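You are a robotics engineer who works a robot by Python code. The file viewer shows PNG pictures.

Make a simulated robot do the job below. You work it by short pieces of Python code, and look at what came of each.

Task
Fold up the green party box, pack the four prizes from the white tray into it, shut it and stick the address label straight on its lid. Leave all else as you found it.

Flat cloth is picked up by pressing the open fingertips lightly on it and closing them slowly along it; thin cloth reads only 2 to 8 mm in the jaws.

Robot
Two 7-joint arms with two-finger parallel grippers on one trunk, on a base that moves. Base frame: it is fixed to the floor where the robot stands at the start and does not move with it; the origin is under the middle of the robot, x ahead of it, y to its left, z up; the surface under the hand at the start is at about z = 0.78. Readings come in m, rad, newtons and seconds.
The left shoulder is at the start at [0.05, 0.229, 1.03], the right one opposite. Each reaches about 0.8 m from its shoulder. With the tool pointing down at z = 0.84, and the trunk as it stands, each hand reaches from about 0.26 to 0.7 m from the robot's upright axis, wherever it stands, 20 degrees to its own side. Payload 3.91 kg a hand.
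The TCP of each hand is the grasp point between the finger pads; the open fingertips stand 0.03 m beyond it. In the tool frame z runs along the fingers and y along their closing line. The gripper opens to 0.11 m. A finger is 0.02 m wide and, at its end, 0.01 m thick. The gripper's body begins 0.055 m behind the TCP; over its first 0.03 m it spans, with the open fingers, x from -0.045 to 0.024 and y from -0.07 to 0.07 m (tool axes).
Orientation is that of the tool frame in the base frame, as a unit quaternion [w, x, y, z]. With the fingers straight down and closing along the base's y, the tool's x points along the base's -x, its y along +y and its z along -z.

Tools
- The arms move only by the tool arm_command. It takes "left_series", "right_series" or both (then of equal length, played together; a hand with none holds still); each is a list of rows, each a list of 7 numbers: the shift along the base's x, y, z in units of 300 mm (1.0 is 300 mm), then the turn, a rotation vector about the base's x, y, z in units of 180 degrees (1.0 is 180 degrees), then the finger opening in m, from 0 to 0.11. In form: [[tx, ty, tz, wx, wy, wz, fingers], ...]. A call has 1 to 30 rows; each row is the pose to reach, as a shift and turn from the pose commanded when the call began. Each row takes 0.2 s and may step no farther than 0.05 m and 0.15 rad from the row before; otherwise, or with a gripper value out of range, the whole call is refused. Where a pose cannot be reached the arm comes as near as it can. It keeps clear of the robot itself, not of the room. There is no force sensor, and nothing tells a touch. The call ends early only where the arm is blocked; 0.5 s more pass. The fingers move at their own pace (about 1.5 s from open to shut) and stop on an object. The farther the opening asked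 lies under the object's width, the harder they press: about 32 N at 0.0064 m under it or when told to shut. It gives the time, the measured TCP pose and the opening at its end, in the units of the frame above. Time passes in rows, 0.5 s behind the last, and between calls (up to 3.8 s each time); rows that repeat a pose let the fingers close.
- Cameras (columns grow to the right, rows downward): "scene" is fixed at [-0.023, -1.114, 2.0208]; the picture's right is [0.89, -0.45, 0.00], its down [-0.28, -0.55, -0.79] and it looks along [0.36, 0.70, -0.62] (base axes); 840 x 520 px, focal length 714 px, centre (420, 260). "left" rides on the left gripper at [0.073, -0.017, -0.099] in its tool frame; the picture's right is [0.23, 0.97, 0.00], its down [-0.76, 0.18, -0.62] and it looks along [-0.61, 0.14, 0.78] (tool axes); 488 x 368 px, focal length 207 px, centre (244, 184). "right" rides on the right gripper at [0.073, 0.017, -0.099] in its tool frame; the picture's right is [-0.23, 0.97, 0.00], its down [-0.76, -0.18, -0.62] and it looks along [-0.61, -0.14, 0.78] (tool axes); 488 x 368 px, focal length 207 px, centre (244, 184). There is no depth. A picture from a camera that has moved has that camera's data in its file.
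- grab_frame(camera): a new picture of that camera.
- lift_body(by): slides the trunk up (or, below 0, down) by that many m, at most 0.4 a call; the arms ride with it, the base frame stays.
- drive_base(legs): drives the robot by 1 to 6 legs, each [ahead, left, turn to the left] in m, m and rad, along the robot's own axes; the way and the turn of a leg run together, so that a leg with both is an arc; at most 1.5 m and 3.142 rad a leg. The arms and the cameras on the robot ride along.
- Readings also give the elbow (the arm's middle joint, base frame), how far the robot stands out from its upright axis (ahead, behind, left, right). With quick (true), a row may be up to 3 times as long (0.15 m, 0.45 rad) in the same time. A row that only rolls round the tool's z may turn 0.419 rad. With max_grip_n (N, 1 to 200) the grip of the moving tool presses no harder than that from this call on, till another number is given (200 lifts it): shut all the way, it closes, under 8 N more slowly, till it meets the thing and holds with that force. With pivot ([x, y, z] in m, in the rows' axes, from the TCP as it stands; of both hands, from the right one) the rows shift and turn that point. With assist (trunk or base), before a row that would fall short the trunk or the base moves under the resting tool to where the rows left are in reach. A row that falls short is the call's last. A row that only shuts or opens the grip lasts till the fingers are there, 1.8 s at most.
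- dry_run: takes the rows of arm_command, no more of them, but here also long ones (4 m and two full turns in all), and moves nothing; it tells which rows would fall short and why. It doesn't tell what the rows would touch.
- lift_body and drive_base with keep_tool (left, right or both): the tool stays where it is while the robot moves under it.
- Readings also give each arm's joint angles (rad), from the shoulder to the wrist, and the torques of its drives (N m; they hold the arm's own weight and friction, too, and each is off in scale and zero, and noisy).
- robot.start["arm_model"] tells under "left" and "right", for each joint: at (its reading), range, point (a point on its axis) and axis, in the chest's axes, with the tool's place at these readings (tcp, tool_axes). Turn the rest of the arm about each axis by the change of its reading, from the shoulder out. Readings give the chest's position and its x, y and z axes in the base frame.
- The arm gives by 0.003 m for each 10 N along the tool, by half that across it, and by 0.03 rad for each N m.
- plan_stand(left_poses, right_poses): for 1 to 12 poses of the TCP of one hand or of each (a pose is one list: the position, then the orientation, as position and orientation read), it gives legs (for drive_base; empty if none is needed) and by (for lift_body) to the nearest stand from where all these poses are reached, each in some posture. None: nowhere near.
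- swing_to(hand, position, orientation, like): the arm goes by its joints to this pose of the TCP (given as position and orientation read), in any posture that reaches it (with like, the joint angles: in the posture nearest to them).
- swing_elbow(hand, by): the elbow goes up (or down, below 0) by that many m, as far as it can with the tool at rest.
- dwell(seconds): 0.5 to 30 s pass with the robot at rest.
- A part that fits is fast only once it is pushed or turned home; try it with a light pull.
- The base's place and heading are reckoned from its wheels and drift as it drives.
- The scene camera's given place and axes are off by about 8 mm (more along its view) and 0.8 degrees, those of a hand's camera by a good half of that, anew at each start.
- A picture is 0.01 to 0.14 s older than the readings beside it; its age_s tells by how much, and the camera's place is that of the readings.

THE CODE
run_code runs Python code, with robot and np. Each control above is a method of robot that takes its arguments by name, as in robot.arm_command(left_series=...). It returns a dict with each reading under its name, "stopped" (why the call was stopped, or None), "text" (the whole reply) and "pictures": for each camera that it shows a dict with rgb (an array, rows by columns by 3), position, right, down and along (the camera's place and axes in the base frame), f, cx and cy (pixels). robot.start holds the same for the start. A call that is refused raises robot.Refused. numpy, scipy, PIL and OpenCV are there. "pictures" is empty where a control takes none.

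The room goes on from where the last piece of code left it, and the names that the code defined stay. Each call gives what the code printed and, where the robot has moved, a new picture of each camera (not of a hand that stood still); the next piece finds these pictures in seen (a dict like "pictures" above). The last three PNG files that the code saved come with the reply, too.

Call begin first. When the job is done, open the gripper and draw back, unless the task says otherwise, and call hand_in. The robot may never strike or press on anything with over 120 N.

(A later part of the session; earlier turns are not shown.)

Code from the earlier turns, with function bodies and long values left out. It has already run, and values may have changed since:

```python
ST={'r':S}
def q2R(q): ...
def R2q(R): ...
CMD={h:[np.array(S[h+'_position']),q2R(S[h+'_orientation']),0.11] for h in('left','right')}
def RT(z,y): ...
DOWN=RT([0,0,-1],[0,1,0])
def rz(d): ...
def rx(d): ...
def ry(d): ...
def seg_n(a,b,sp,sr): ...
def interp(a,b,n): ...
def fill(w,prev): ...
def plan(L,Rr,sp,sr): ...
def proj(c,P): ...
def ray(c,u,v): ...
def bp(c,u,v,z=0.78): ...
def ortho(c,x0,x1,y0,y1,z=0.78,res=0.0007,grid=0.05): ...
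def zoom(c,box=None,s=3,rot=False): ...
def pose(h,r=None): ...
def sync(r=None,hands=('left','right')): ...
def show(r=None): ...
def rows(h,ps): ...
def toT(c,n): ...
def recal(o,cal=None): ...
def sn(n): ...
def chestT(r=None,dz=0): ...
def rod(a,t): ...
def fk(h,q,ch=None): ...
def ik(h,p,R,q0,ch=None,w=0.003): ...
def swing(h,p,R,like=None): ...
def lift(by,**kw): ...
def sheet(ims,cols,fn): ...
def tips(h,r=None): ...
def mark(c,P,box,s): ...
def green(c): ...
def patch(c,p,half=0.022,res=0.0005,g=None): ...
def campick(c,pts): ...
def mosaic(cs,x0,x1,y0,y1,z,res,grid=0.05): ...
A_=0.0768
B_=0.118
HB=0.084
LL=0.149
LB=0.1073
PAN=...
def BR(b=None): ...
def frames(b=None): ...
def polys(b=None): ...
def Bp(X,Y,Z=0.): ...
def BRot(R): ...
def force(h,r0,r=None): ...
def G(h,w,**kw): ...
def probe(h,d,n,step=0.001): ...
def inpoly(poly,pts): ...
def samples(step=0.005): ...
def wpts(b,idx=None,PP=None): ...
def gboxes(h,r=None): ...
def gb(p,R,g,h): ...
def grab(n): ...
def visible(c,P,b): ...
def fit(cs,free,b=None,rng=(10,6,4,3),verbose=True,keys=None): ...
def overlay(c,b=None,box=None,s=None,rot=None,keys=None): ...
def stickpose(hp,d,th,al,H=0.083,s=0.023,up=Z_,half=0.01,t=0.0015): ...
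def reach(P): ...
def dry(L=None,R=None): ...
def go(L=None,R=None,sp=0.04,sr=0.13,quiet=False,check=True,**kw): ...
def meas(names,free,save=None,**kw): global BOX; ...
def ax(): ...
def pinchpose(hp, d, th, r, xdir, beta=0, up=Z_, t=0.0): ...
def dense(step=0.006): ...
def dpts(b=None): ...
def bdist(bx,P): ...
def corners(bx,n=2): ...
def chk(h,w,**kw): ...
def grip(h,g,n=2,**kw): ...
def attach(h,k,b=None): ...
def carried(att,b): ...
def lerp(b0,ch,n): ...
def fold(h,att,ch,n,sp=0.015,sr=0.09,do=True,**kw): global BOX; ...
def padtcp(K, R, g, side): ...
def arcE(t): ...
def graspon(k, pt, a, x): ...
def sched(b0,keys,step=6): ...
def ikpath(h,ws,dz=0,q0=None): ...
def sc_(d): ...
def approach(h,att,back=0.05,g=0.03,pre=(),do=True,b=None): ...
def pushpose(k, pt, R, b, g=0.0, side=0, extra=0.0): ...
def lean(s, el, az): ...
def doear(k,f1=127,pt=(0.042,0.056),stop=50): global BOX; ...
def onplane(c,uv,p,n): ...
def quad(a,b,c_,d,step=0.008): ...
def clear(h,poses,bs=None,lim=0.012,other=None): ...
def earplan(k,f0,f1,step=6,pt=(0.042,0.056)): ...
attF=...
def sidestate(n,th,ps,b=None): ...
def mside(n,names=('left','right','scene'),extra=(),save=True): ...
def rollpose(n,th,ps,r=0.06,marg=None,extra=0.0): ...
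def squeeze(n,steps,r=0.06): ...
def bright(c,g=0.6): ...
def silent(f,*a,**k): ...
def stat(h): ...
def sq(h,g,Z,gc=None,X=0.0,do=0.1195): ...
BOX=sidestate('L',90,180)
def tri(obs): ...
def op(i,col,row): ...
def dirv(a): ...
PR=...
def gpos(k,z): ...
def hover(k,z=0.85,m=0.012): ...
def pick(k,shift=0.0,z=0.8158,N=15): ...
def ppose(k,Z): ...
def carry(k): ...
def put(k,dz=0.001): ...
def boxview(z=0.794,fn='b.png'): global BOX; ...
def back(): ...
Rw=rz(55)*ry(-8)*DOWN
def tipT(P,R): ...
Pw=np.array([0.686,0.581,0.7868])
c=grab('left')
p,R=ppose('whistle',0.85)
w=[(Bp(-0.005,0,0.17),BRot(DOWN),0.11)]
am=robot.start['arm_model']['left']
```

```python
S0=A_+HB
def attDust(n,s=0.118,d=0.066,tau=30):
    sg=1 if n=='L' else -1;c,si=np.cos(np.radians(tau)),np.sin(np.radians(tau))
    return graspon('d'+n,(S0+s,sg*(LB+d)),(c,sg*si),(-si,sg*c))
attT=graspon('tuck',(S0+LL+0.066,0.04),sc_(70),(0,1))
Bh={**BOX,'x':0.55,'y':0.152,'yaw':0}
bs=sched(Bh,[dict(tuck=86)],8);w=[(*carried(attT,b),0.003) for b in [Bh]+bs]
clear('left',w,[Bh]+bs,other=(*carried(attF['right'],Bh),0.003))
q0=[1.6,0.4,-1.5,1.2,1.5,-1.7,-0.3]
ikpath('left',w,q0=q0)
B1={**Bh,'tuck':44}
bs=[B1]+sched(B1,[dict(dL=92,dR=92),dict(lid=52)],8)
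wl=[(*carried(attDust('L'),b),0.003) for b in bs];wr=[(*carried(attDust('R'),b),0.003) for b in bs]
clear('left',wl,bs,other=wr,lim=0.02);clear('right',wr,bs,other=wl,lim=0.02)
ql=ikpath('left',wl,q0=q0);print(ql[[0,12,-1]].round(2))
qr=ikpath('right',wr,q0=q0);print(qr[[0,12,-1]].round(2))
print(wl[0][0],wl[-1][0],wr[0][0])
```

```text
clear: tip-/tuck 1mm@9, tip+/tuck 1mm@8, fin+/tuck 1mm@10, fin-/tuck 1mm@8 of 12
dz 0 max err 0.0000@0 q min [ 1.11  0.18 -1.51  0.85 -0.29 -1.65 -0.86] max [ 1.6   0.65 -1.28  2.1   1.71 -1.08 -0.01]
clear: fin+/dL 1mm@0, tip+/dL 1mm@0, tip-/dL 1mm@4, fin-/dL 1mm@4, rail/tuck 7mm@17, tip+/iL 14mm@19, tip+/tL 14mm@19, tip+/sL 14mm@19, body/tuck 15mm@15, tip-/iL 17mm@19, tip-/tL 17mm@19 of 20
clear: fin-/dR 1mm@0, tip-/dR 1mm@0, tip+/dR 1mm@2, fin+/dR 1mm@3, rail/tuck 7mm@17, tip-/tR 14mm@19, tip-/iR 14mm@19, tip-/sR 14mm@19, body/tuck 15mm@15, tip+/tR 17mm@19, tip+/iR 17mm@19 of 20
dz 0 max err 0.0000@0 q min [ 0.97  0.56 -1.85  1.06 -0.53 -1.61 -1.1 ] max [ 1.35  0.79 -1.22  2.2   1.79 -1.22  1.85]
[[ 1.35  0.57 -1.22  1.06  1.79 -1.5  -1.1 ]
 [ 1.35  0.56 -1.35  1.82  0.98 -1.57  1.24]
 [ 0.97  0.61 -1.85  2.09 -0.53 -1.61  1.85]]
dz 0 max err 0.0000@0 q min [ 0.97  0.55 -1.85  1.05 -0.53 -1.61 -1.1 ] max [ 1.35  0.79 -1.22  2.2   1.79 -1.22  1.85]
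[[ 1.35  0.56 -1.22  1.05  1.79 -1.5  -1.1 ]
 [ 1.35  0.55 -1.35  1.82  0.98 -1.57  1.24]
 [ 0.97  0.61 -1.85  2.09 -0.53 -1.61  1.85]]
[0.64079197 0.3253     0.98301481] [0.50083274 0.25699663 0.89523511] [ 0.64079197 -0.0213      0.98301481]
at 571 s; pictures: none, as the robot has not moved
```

```python
w=[(np.array([0.44,0.20,0.99]),None,0.035),(np.array([0.46,0.36,1.08]),rx(15)*DOWN,0.035)]
assert not chk('left',w);G('left',w,quiet=True)
BOX['F']=90
p,R=carried(attF['right'],BOX)
approach('right',attF['right'],0.06,0.035,pre=[(p-R.apply([0,0,1])*0.11,R,0.035)])
grip('right',0.0);attH=attach('right','F')
print(fold('right',attH,dict(x=0.55,y=0.152,yaw=0),10,do=False))
fold('right',attH,dict(x=0.55,y=0.152,yaw=0),12,sp=0.01)
cs=[grab(n) for n in ('left','right','scene')]
b=fit(cs,['x','y','yaw','F','B','lid'])
overlay(cs[2],b).save('a.png'); sheet([overlay(c,b) for c in cs[:2]],1,'b.png')
```

```text
clear: free of 35
ok
clear: free of 35
ok
L [0.46   0.3619 1.0793] z [-0.    0.26 -0.97] y [0.   0.97 0.26] g 0.0354 err [ 0.   1.9 -0.7] [-0.1  0.2 -0.1] elb [0.33 0.58 1.26] q [ 1.96  0.77 -1.74  1.97  1.77 -1.8   1.16]
R [ 0.4077 -0.0048  0.8452] z [ 0.    0.26 -0.97] y [-1. -0. -0.] g 0.0348 err [-0.1  2.1 -0.3] [ 0.2 -0.2  0.1] elb [ 0.29 -0.32  1.11] q [ 1.25  0.96 -1.71  2.12  1.29 -1.08 -0.39]
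t 579.0 chest z 1.1723
right grip 0.0026
clear: tip+/F -0mm@0, fin+/F -0mm@0, fin-/F -0mm@6, tip-/F -0mm@6 of 10
ok
None
L [0.4609 0.3628 1.0796] z [-0.    0.26 -0.97] y [0.   0.97 0.26] g 0.0354 err [ 0.9  2.8 -0.4] [-0.1  0.2 -0.1] elb [0.33 0.58 1.26] q [ 1.96  0.77 -1.74  1.97  1.77 -1.8   1.16]
R [0.4725 0.0869 0.8469] z [-0.    0.26 -0.97] y [-1. -0. -0.] g 0.0026 err [-0.7  0.9  1.4] [ 0.2 -0.   0.2] elb [ 0.36 -0.23  1.09] q [ 1.26  0.6  -1.65  1.8   1.35 -1.14 -0.35]
t 583.1 chest z 1.1722
{'x': 0.5502, 'y': 0.152, 'yaw': 0.3, 'F': 89.8, 'B': 86.0, 'lid': -0.0} n 1143 med 0.43
at 583 s; pictures: scene, right, left, a.png, b.png
```

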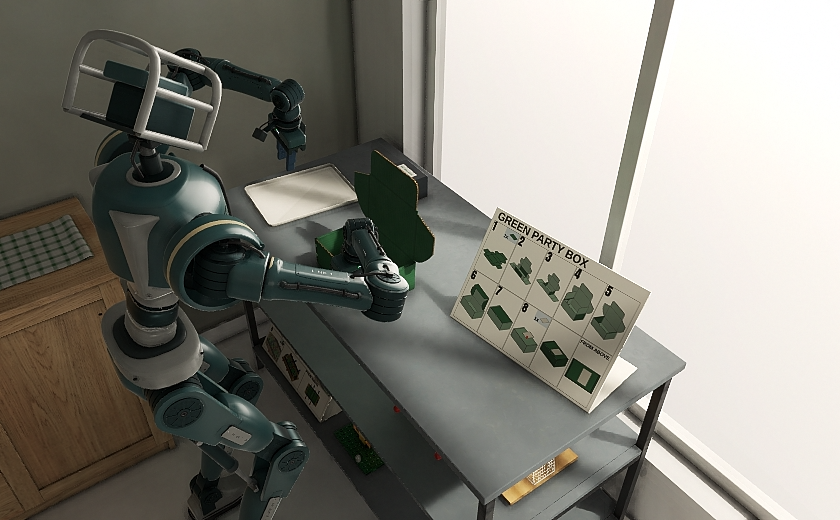

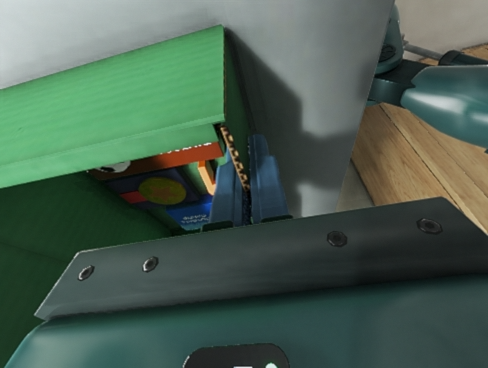

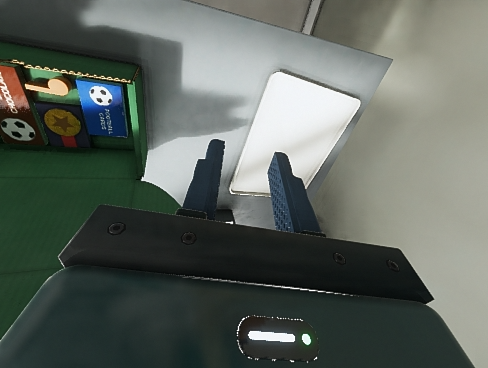

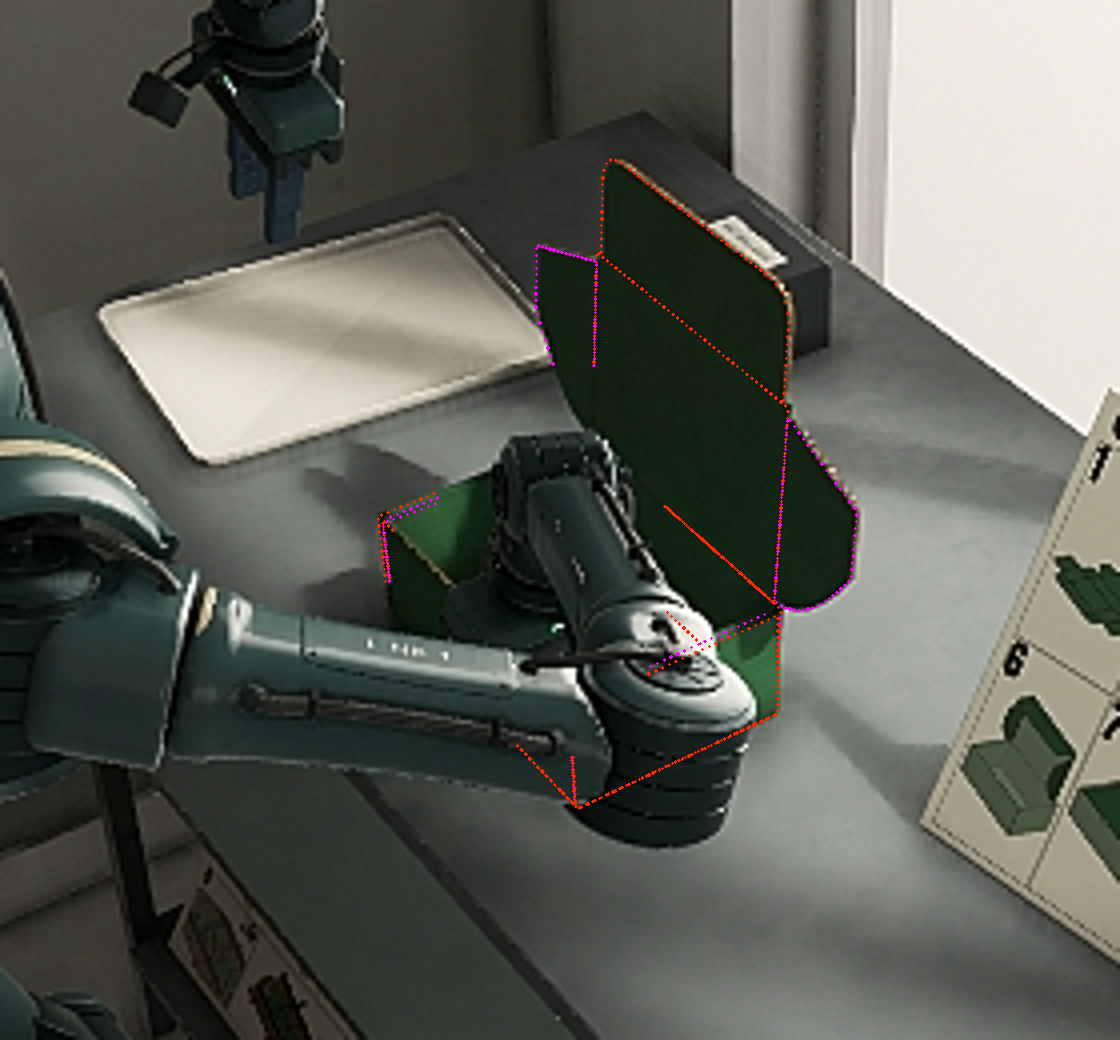

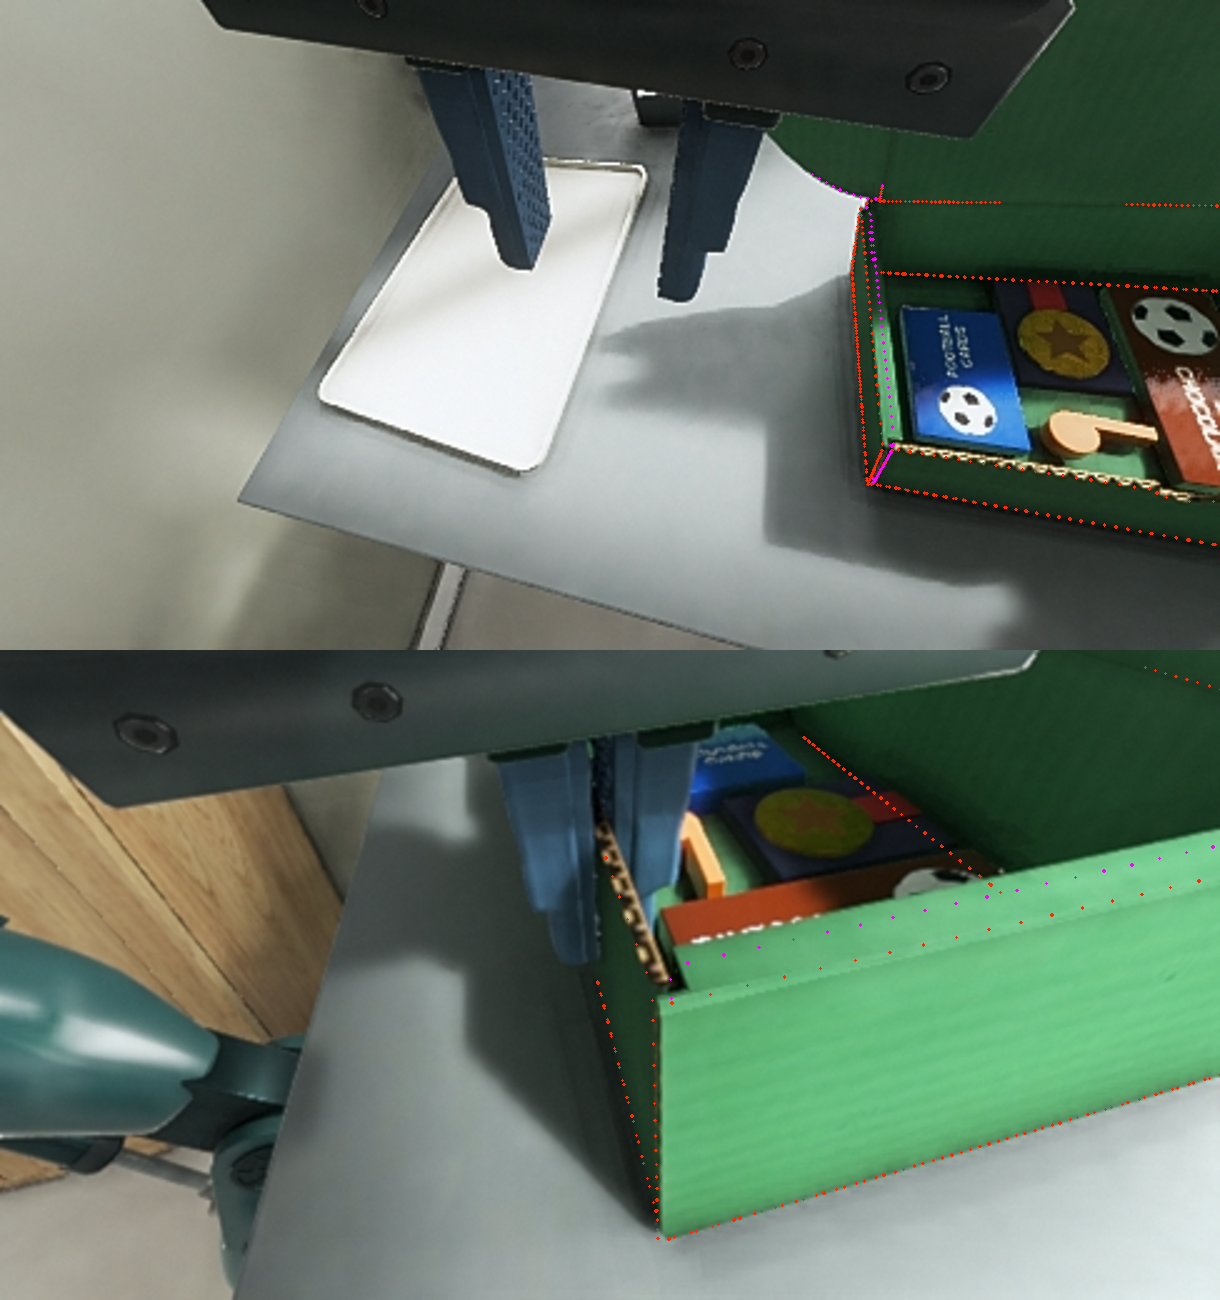

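```python
BOX.update(x=0.5502,y=0.152,yaw=0.2,B=86,lid=0,tuck=0)
p,R=carried(attT,BOX);a=-R.apply([0,0,1])
approach('left',attT,0.052,0.04,pre=[(p+a*0.06+[-0.06,0.03,0],R,0.04)])
cs=[grab(n) for n in ('left','right','scene')]
b=fit(cs,['x','y','yaw','B','lid','tuck'])
overlay(cs[2],b,box=(240,60,520,320)).save('a.png'); sheet([overlay(c,b) for c in cs[:1]],1,'b.png')
```

```text
clear: tip+/tuck 6mm@22 of 32
ok
L [0.6477 0.1936 1.0786] z [-0.06 -0.34 -0.94] y [ 1.    0.   -0.07] g 0.0392 err [ 0.   1.3 -1.2] [-0.1 -0.  -0. ] elb [0.41 0.42 1.21] q [ 1.68  0.2  -1.47  0.86  1.88 -1.57 -0.87]
R [0.4724 0.0868 0.847 ] z [-0.    0.26 -0.97] y [-1. -0. -0.] g 0.0026 err [-0.8  0.8  1.5] [ 0.2 -0.   0.2] elb [ 0.36 -0.23  1.09] q [ 1.26  0.6  -1.65  1.8   1.35 -1.14 -0.35]
t 588.1 chest z 1.1748
{'x': 0.5502, 'y': 0.1516, 'yaw': 0.2, 'B': 88.9, 'lid': -4.9, 'tuck': 1.5} n 1078 med 0.49
at 588 s; pictures: scene, left, a.png, b.png
```

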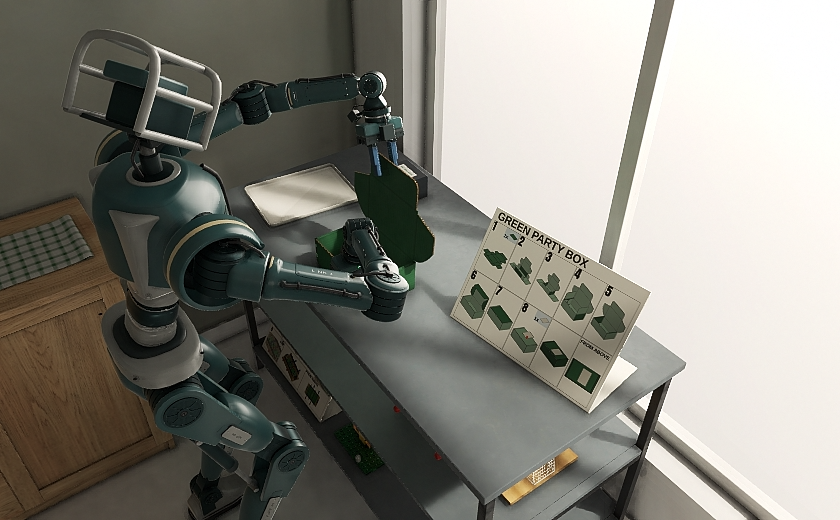

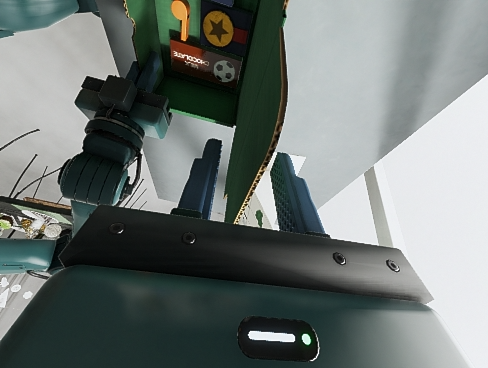

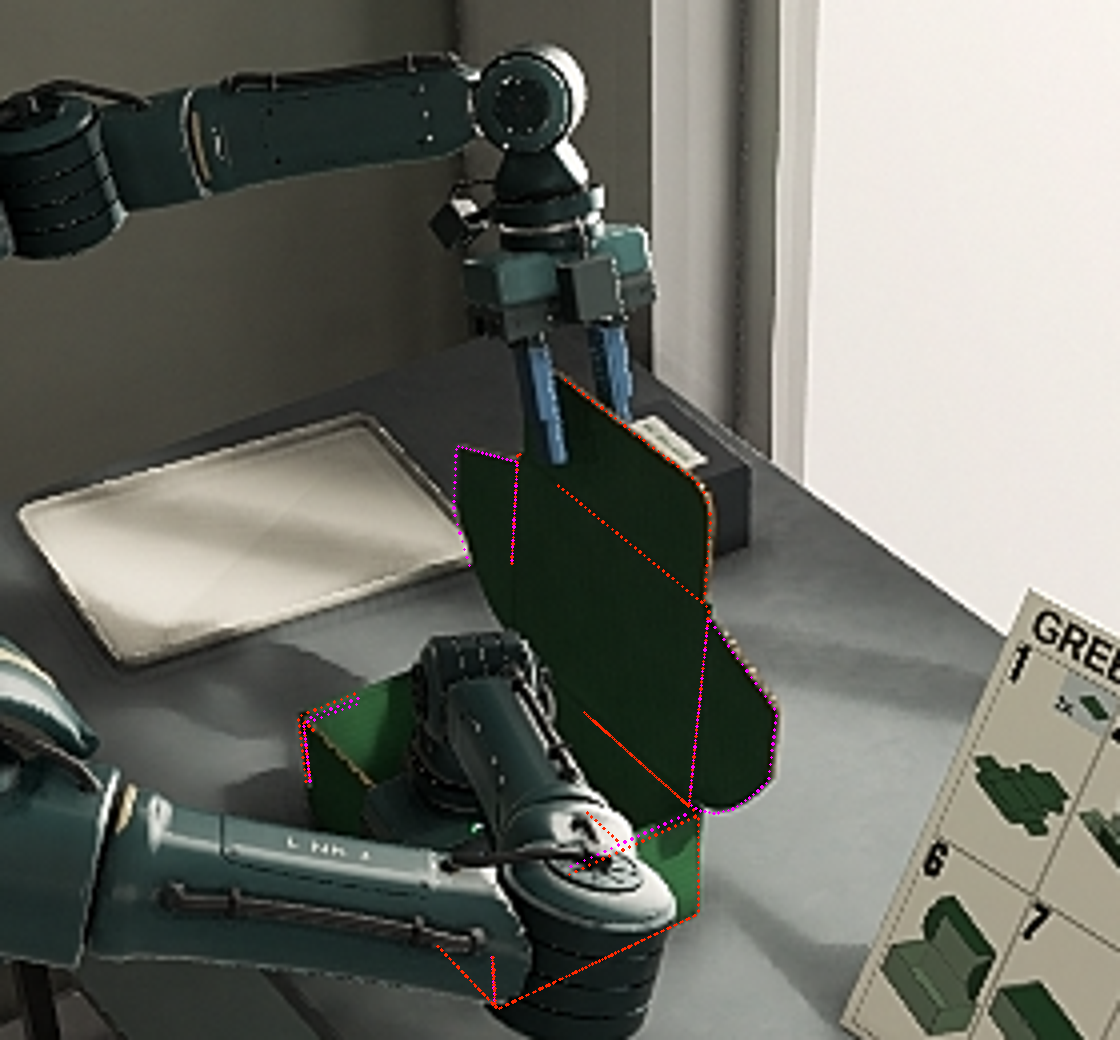

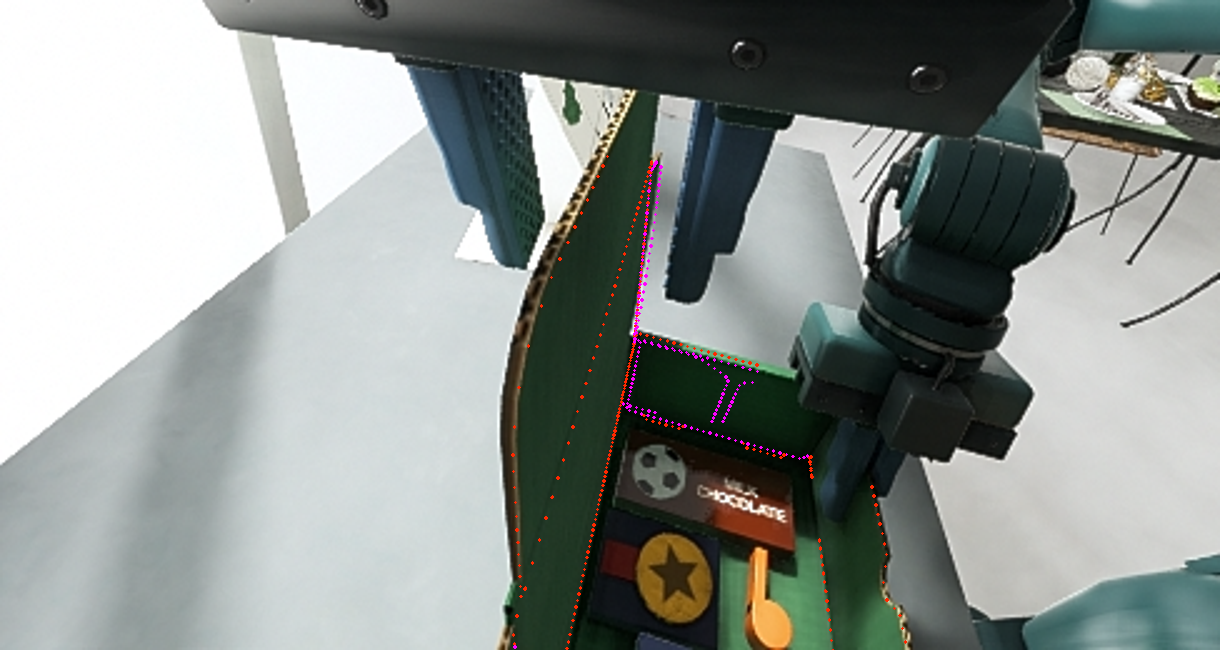

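```python
grip('left',0.0);attT1=attach('left','tuck')
print(fold('left',attT1,dict(tuck=86),12,do=False))
fold('left',attT1,dict(tuck=86),14,quiet=True)
cs=[grab(n) for n in ('left','right','scene')]
b=fit(cs,['x','y','yaw','B','lid','tuck'])
overlay(cs[2],b,box=(240,60,520,320)).save('a.png')
fold('left',attT1,dict(tuck=46),7,quiet=True)
grip('left',0.04)
cs=[grab(n) for n in ('left','right','scene')]
b=fit(cs,['x','y','yaw','B','lid','tuck'])
sheet([overlay(c,b) for c in cs[:1]],1,'b.png');show()
```

```text
left grip 0.0022
clear: tip+/tuck -0mm@7, fin+/tuck -0mm@8, tip-/tuck -0mm@5, fin-/tuck -0mm@5 of 12
ok
None
{'x': 0.55, 'y': 0.1506, 'yaw': 0.1, 'B': 86.8, 'lid': -2.1, 'tuck': 87.9} n 928 med 0.47
left grip 0.0401
{'x': 0.5501, 'y': 0.1508, 'yaw': 0.1, 'B': 85.1, 'lid': 0.8, 'tuck': 46.4} n 1162 med 0.48
L [0.5982 0.1938 1.0619] z [ 0.63 -0.34 -0.7 ] y [ 0.74 -0.    0.67] g 0.0401 err [-0.8  1.6 -1.1] [-0.  -0.  -0.4] elb [0.37 0.54 1.2 ] q [ 1.68  0.6  -1.65  1.88  1.01 -1.   -0.22]
R [0.4727 0.0869 0.8469] z [ 0.    0.26 -0.97] y [-1. -0. -0.] g 0.0026 err [-0.5  0.9  1.4] [ 0.2 -0.2  0.2] elb [ 0.36 -0.23  1.09] q [ 1.26  0.59 -1.66  1.8   1.34 -1.13 -0.35]
t 599.6 chest z 1.178
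at 600 s; pictures: scene, left, a.png, b.png
```

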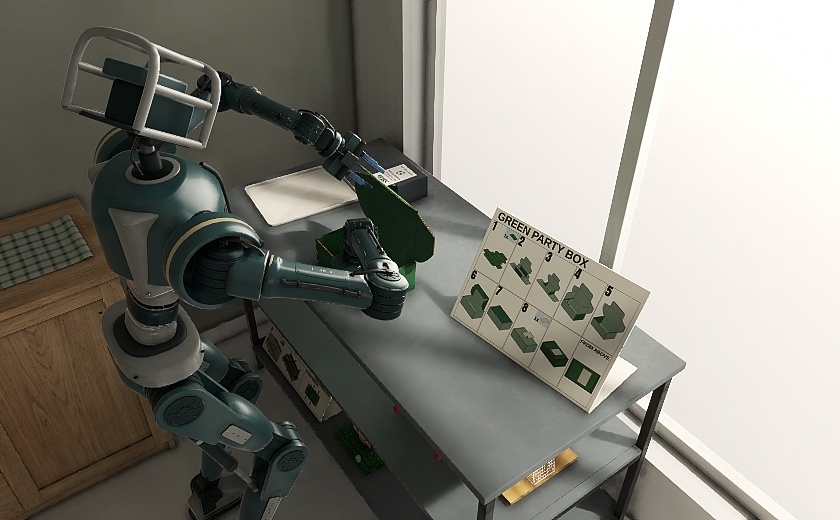

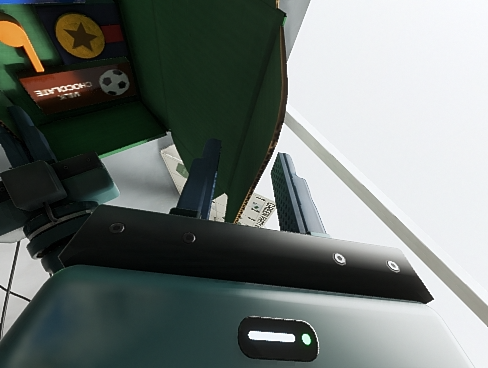

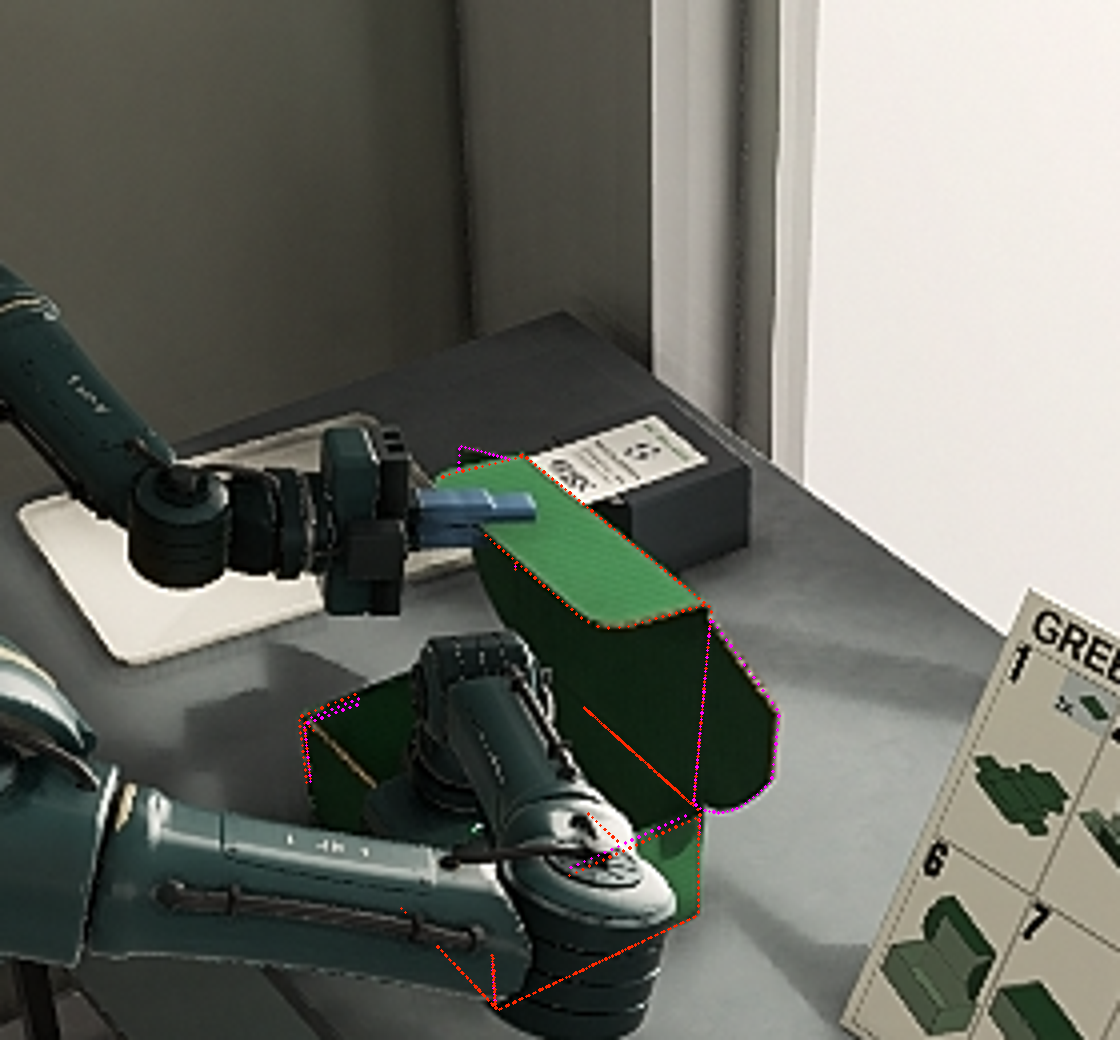

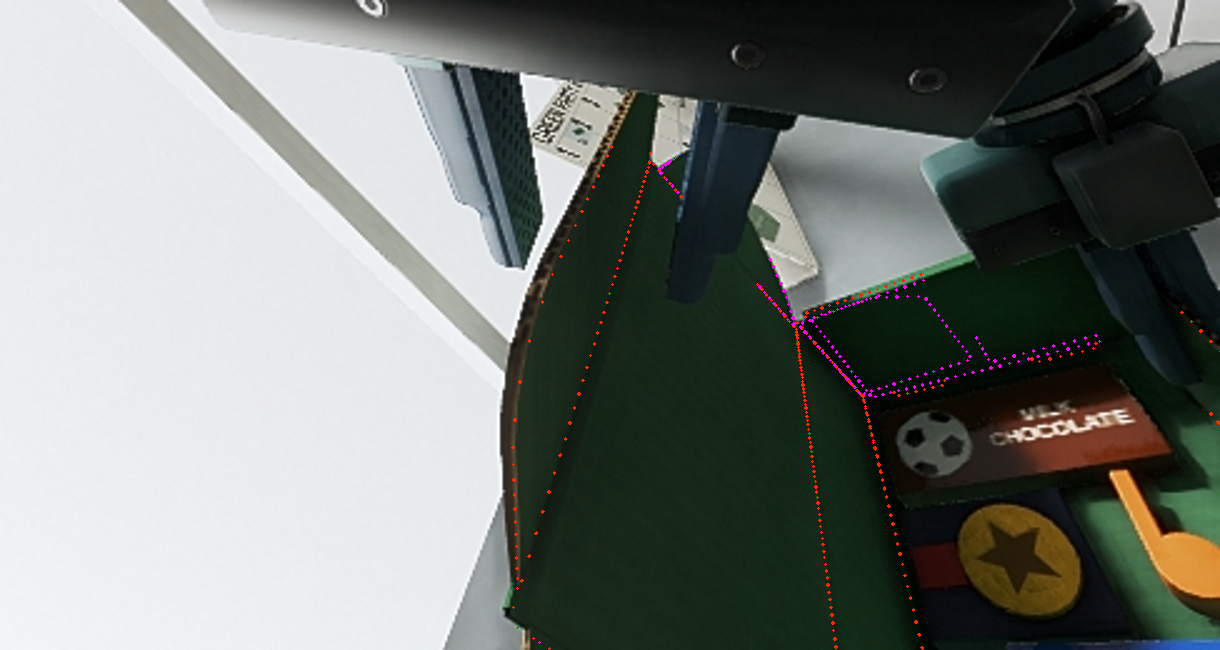

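```python
BOX.update(tuck=46,y=0.1513,B=86,lid=0)
p,R,_=CMD['left'];a=-R.apply([0,0,1])
pl,Rl=carried(attDust('L'),BOX);al=-Rl.apply([0,0,1])
w=[(p+a*0.06,),(np.array([0.55,0.34,1.09]),),(pl+al*0.06+[-0.02,0.02,0],Rl,0.035),(pl+al*0.05,)]
assert not chk('left',w);G('left',w,sp=0.03,quiet=True)
grip('right',0.035)
p,R,_=CMD['right'];a=-R.apply([0,0,1])
pr,Rr=carried(attDust('R'),BOX);ar=-Rr.apply([0,0,1])
w=[(p+a*0.09,),(np.array([0.50,-0.04,1.02]),),(pr+ar*0.06+[-0.02,-0.02,0],Rr,0.035),(pr+ar*0.05,)]
assert not chk('right',w);G('right',w,sp=0.03,quiet=True)
cs=meas(('left','right','scene'),['x','y','yaw','B','lid','tuck','dL','dR'])
pl,Rl=carried(attDust('L'),BOX);pr,Rr=carried(attDust('R'),BOX)
go(L=[(pl,Rl)],R=[(pr,Rr)],sp=0.012)
cs=[grab(n) for n in ('left','right','scene')]
b=fit(cs,['x','y','yaw','B','lid','tuck','dL','dR'])
overlay(cs[2],b,box=(240,60,520,320)).save('a.png'); sheet([overlay(c,b) for c in cs[:2]],1,'b.png')
```

```text
clear: free of 33
ok
right grip 0.0345
clear: free of 41
ok
{'x': 0.5516, 'y': 0.153, 'yaw': -0.3, 'B': 88.7, 'lid': -4.1, 'tuck': 46.6, 'dL': 1.2, 'dR': -1.2} n 2275 med 0.5
L [0.6414 0.3281 0.9825] z [-0.07 -0.5  -0.86] y [ 1.    0.01 -0.09] g 0.0348 err [ 0.2  2.2 -0.6] [ 0.1 -0.1 -0.2] elb [0.38 0.54 1.17] q [ 1.54  0.59 -1.62  1.04  2.1  -1.36 -1.15]
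R [ 0.6435 -0.0204  0.9838] z [-0.08  0.5  -0.86] y [-1.   -0.01  0.09] g 0.0345 err [1.4 0.3 1. ] [-0.2 -0.3 -0.3] elb [ 0.38 -0.23  1.14] q [ 1.43  0.56 -1.39  1.01  1.92 -1.46 -1.14]
t 609.2 chest z 1.1761
{'x': 0.5516, 'y': 0.1519, 'yaw': -0.3, 'B': 89.1, 'lid': -3.4, 'tuck': 42.6, 'dL': -1.3, 'dR': -3.4} n 2114 med 0.49
at 609 s; pictures: scene, right, left, a.png, b.png
```

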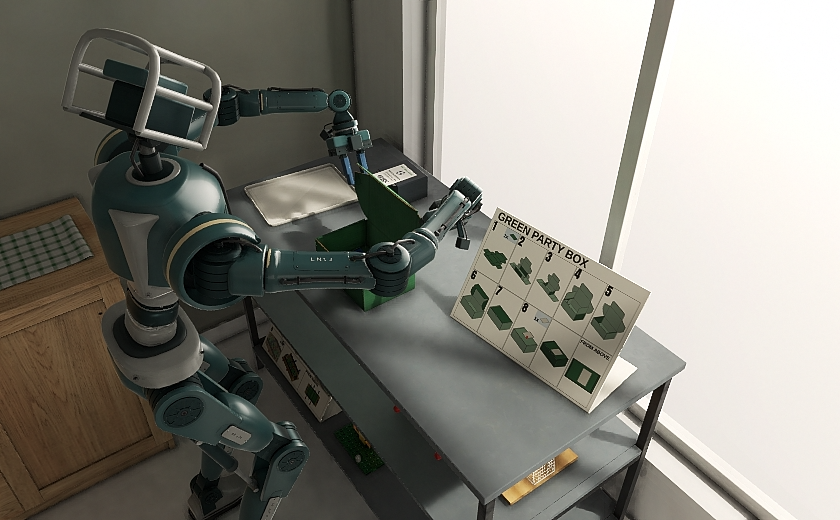

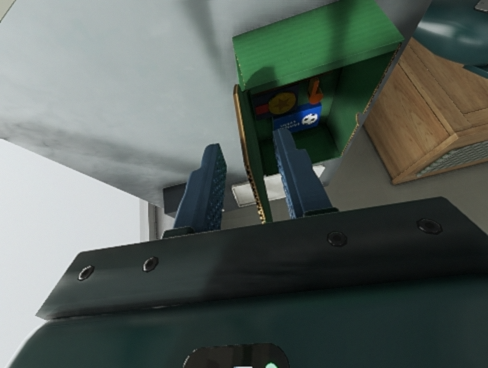

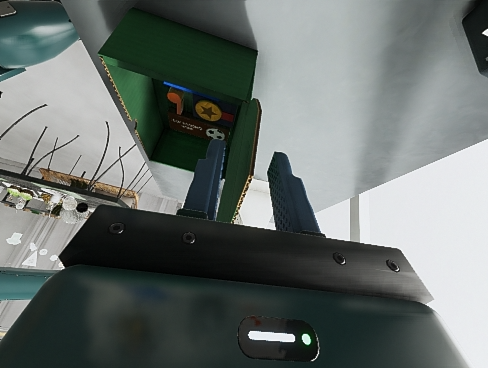

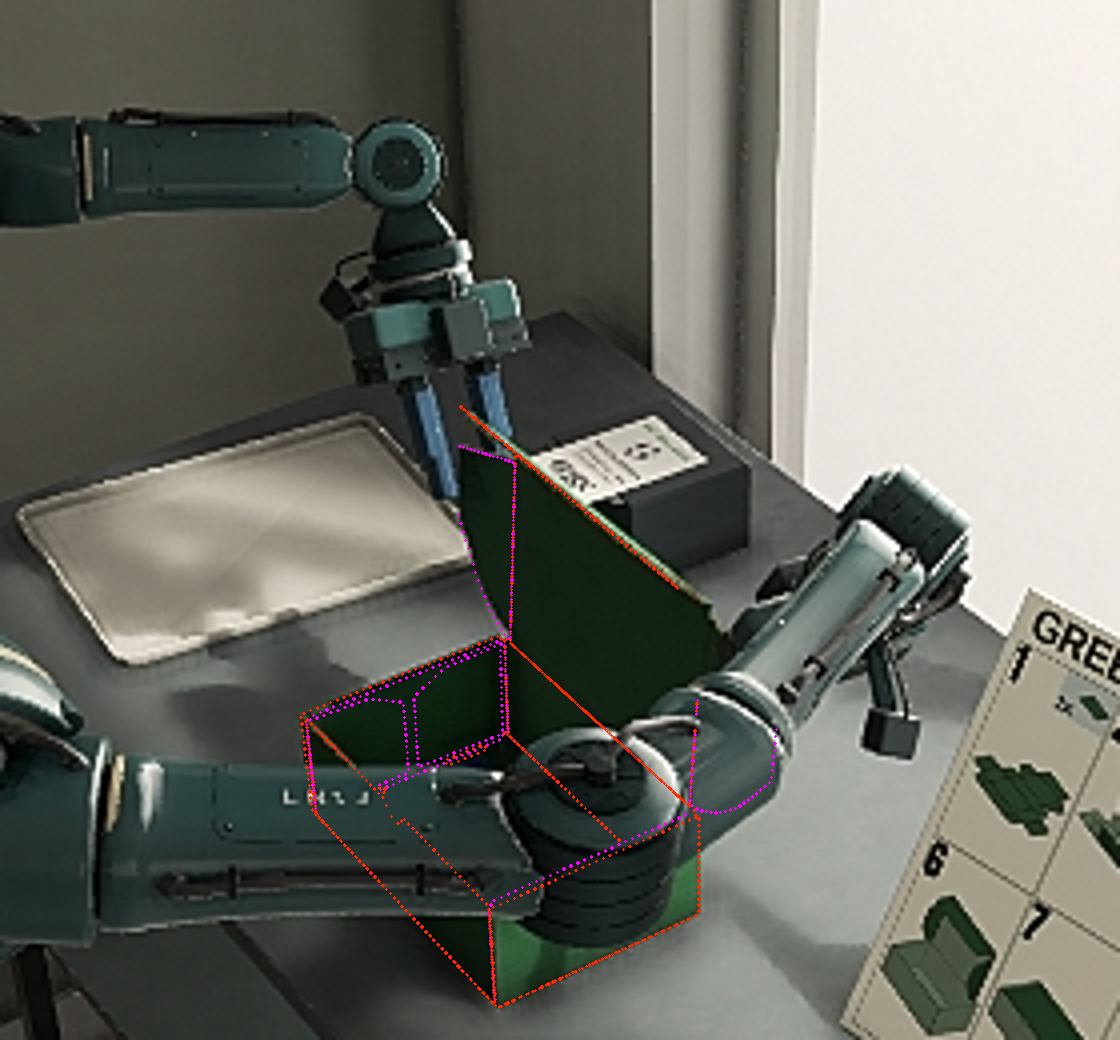

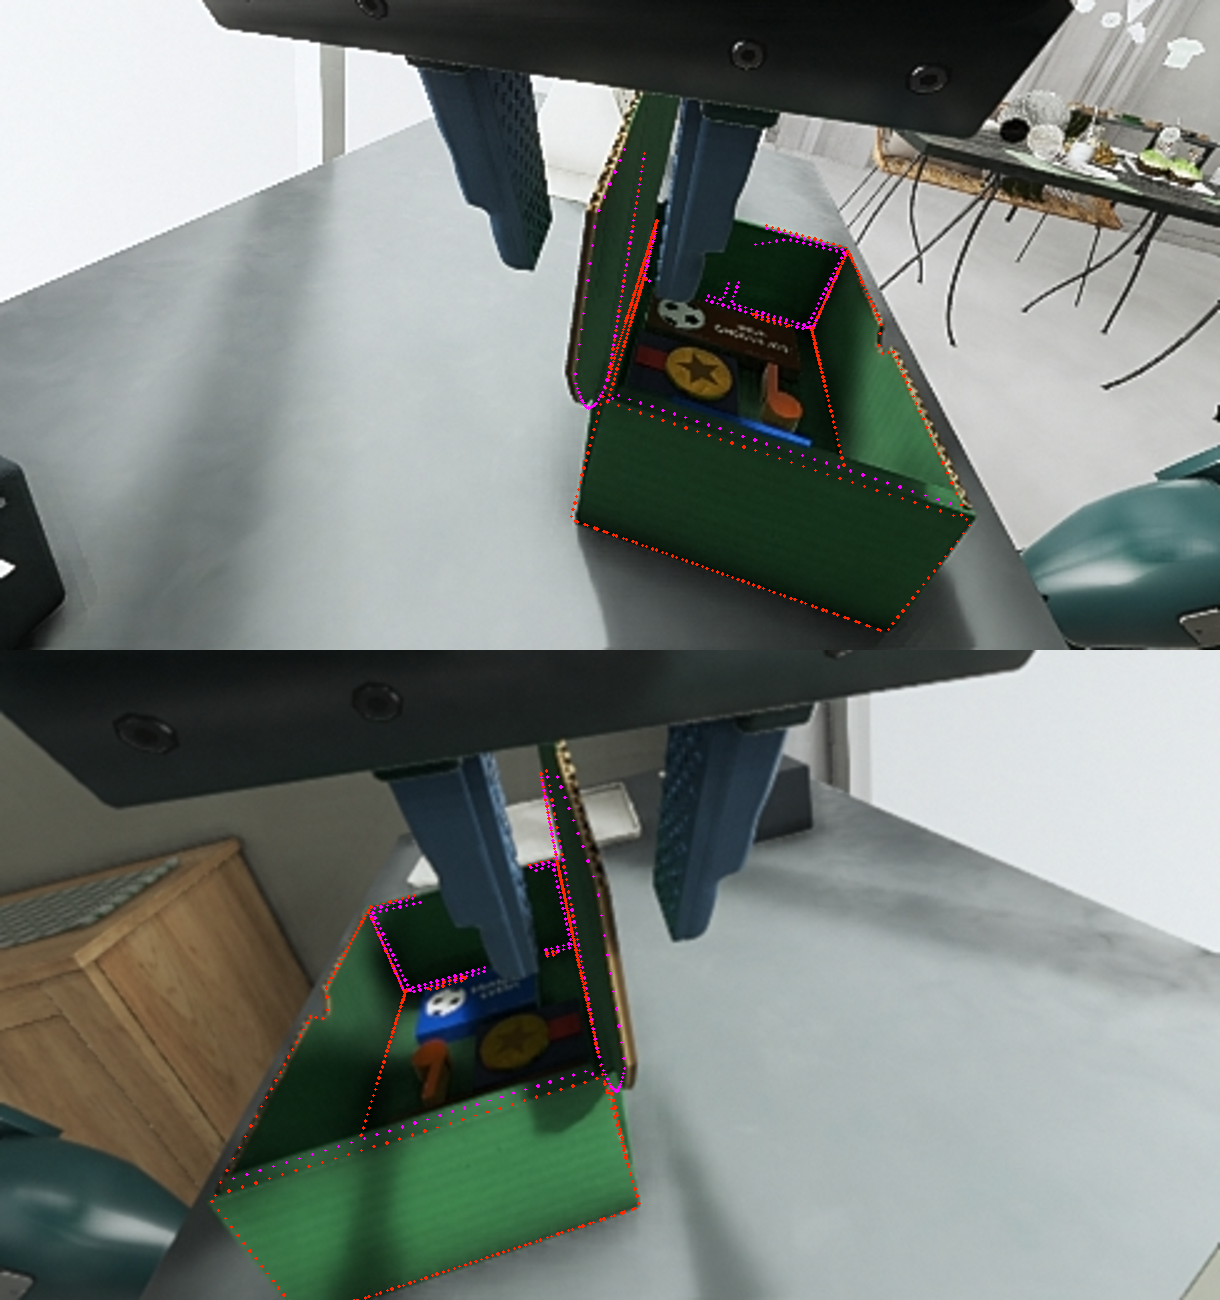

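```python
BOX.update(dL=0,dR=0,B=88.7,lid=-3.8,tuck=45,y=0.1522,x=0.5514,yaw=-0.2)
go(L=[carried(attDust('L'),BOX)],R=[carried(attDust('R'),BOX)],quiet=True)
def grip2(gl,gr,n=2,**kw):
    for i in range(n):
        r=robot.arm_command(left_series=rows('left',[[*CMD['left'][:2],gl]]),right_series=rows('right',[[*CMD['right'][:2],gr]]),**kw);ST['r']=r
    CMD['left'][2]=gl;CMD['right'][2]=gr;print(r['left_grip_width'],r['right_grip_width'])
grip2(0.0,0.0,max_grip_n=18)
aL=attach('left','dL');aR=attach('right','dR')
def fold2(ch,n,**kw):
    global BOX
    bs=lerp(BOX,ch,n);go(L=[carried(aL,b) for b in bs],R=[carried(aR,b) for b in bs],sp=0.012,sr=0.08,**kw);BOX=bs[-1]
fold2(dict(dL=50,dR=50),10)
cs=[grab(n) for n in ('left','right','scene')];b=fit(cs,['x','y','yaw','B','lid','tuck','dL','dR'])
fold2(dict(dL=91,dR=91),9)
cs=[grab(n) for n in ('left','right','scene')];b=fit(cs,['x','y','yaw','B','lid','tuck','dL','dR'])
overlay(cs[2],b,box=(240,60,520,320)).save('a.png'); sheet([overlay(c,b,box=(0,0,488,260)) for c in cs[:2]],1,'b.png')
```

```text
0.0025 0.0022
L [0.591  0.3038 0.9866] z [ 0.3  -0.32 -0.9 ] y [ 0.64  0.76 -0.06] g 0.0025 err [ 0.2  2.  -0.9] [-0.  0.  0.] elb [0.34 0.59 1.2 ] q [ 1.69  0.8  -1.81  1.73  1.57 -0.95  0.26]
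R [0.5904 0.0028 0.9876] z [ 0.31  0.32 -0.9 ] y [-0.64  0.77  0.06] g 0.0022 err [0.7 0.5 0.1] [-0.  -0.   0.2] elb [ 0.34 -0.28  1.16] q [ 1.48  0.8  -1.53  1.74  1.44 -1.1   0.26]
t 616.9 chest z 1.1831
{'x': 0.5477, 'y': 0.1529, 'yaw': -0.3, 'B': 85.8, 'lid': -0.9, 'tuck': 44.8, 'dL': 50.1, 'dR': 51.3} n 1809 med 0.52
L [0.575  0.2615 0.9882] z [ 0.42  0.01 -0.91] y [-0.01  1.    0.  ] g 0.0025 err [-0.3  3.2 -0.7] [-0.  -0.1 -0.2] elb [0.38 0.53 1.22] q [ 1.74  0.56 -1.85  1.82  1.23 -1.23  1.37]
R [0.5739 0.0471 0.9884] z [ 0.42 -0.01 -0.91] y [ 0.02  1.   -0.  ] g 0.0022 err [-0.6  1.2 -0.5] [ 0.  -0.1  0.3] elb [ 0.38 -0.23  1.17] q [ 1.51  0.58 -1.57  1.82  1.09 -1.42  1.3 ]
t 619.7 chest z 1.1848
{'x': 0.5455, 'y': 0.1539, 'yaw': -0.4, 'B': 83.5, 'lid': 1.1, 'tuck': 61.5, 'dL': 91.0, 'dR': 92.0} n 1254 med 0.49
at 620 s; pictures: scene, right, left, a.png, b.png
```

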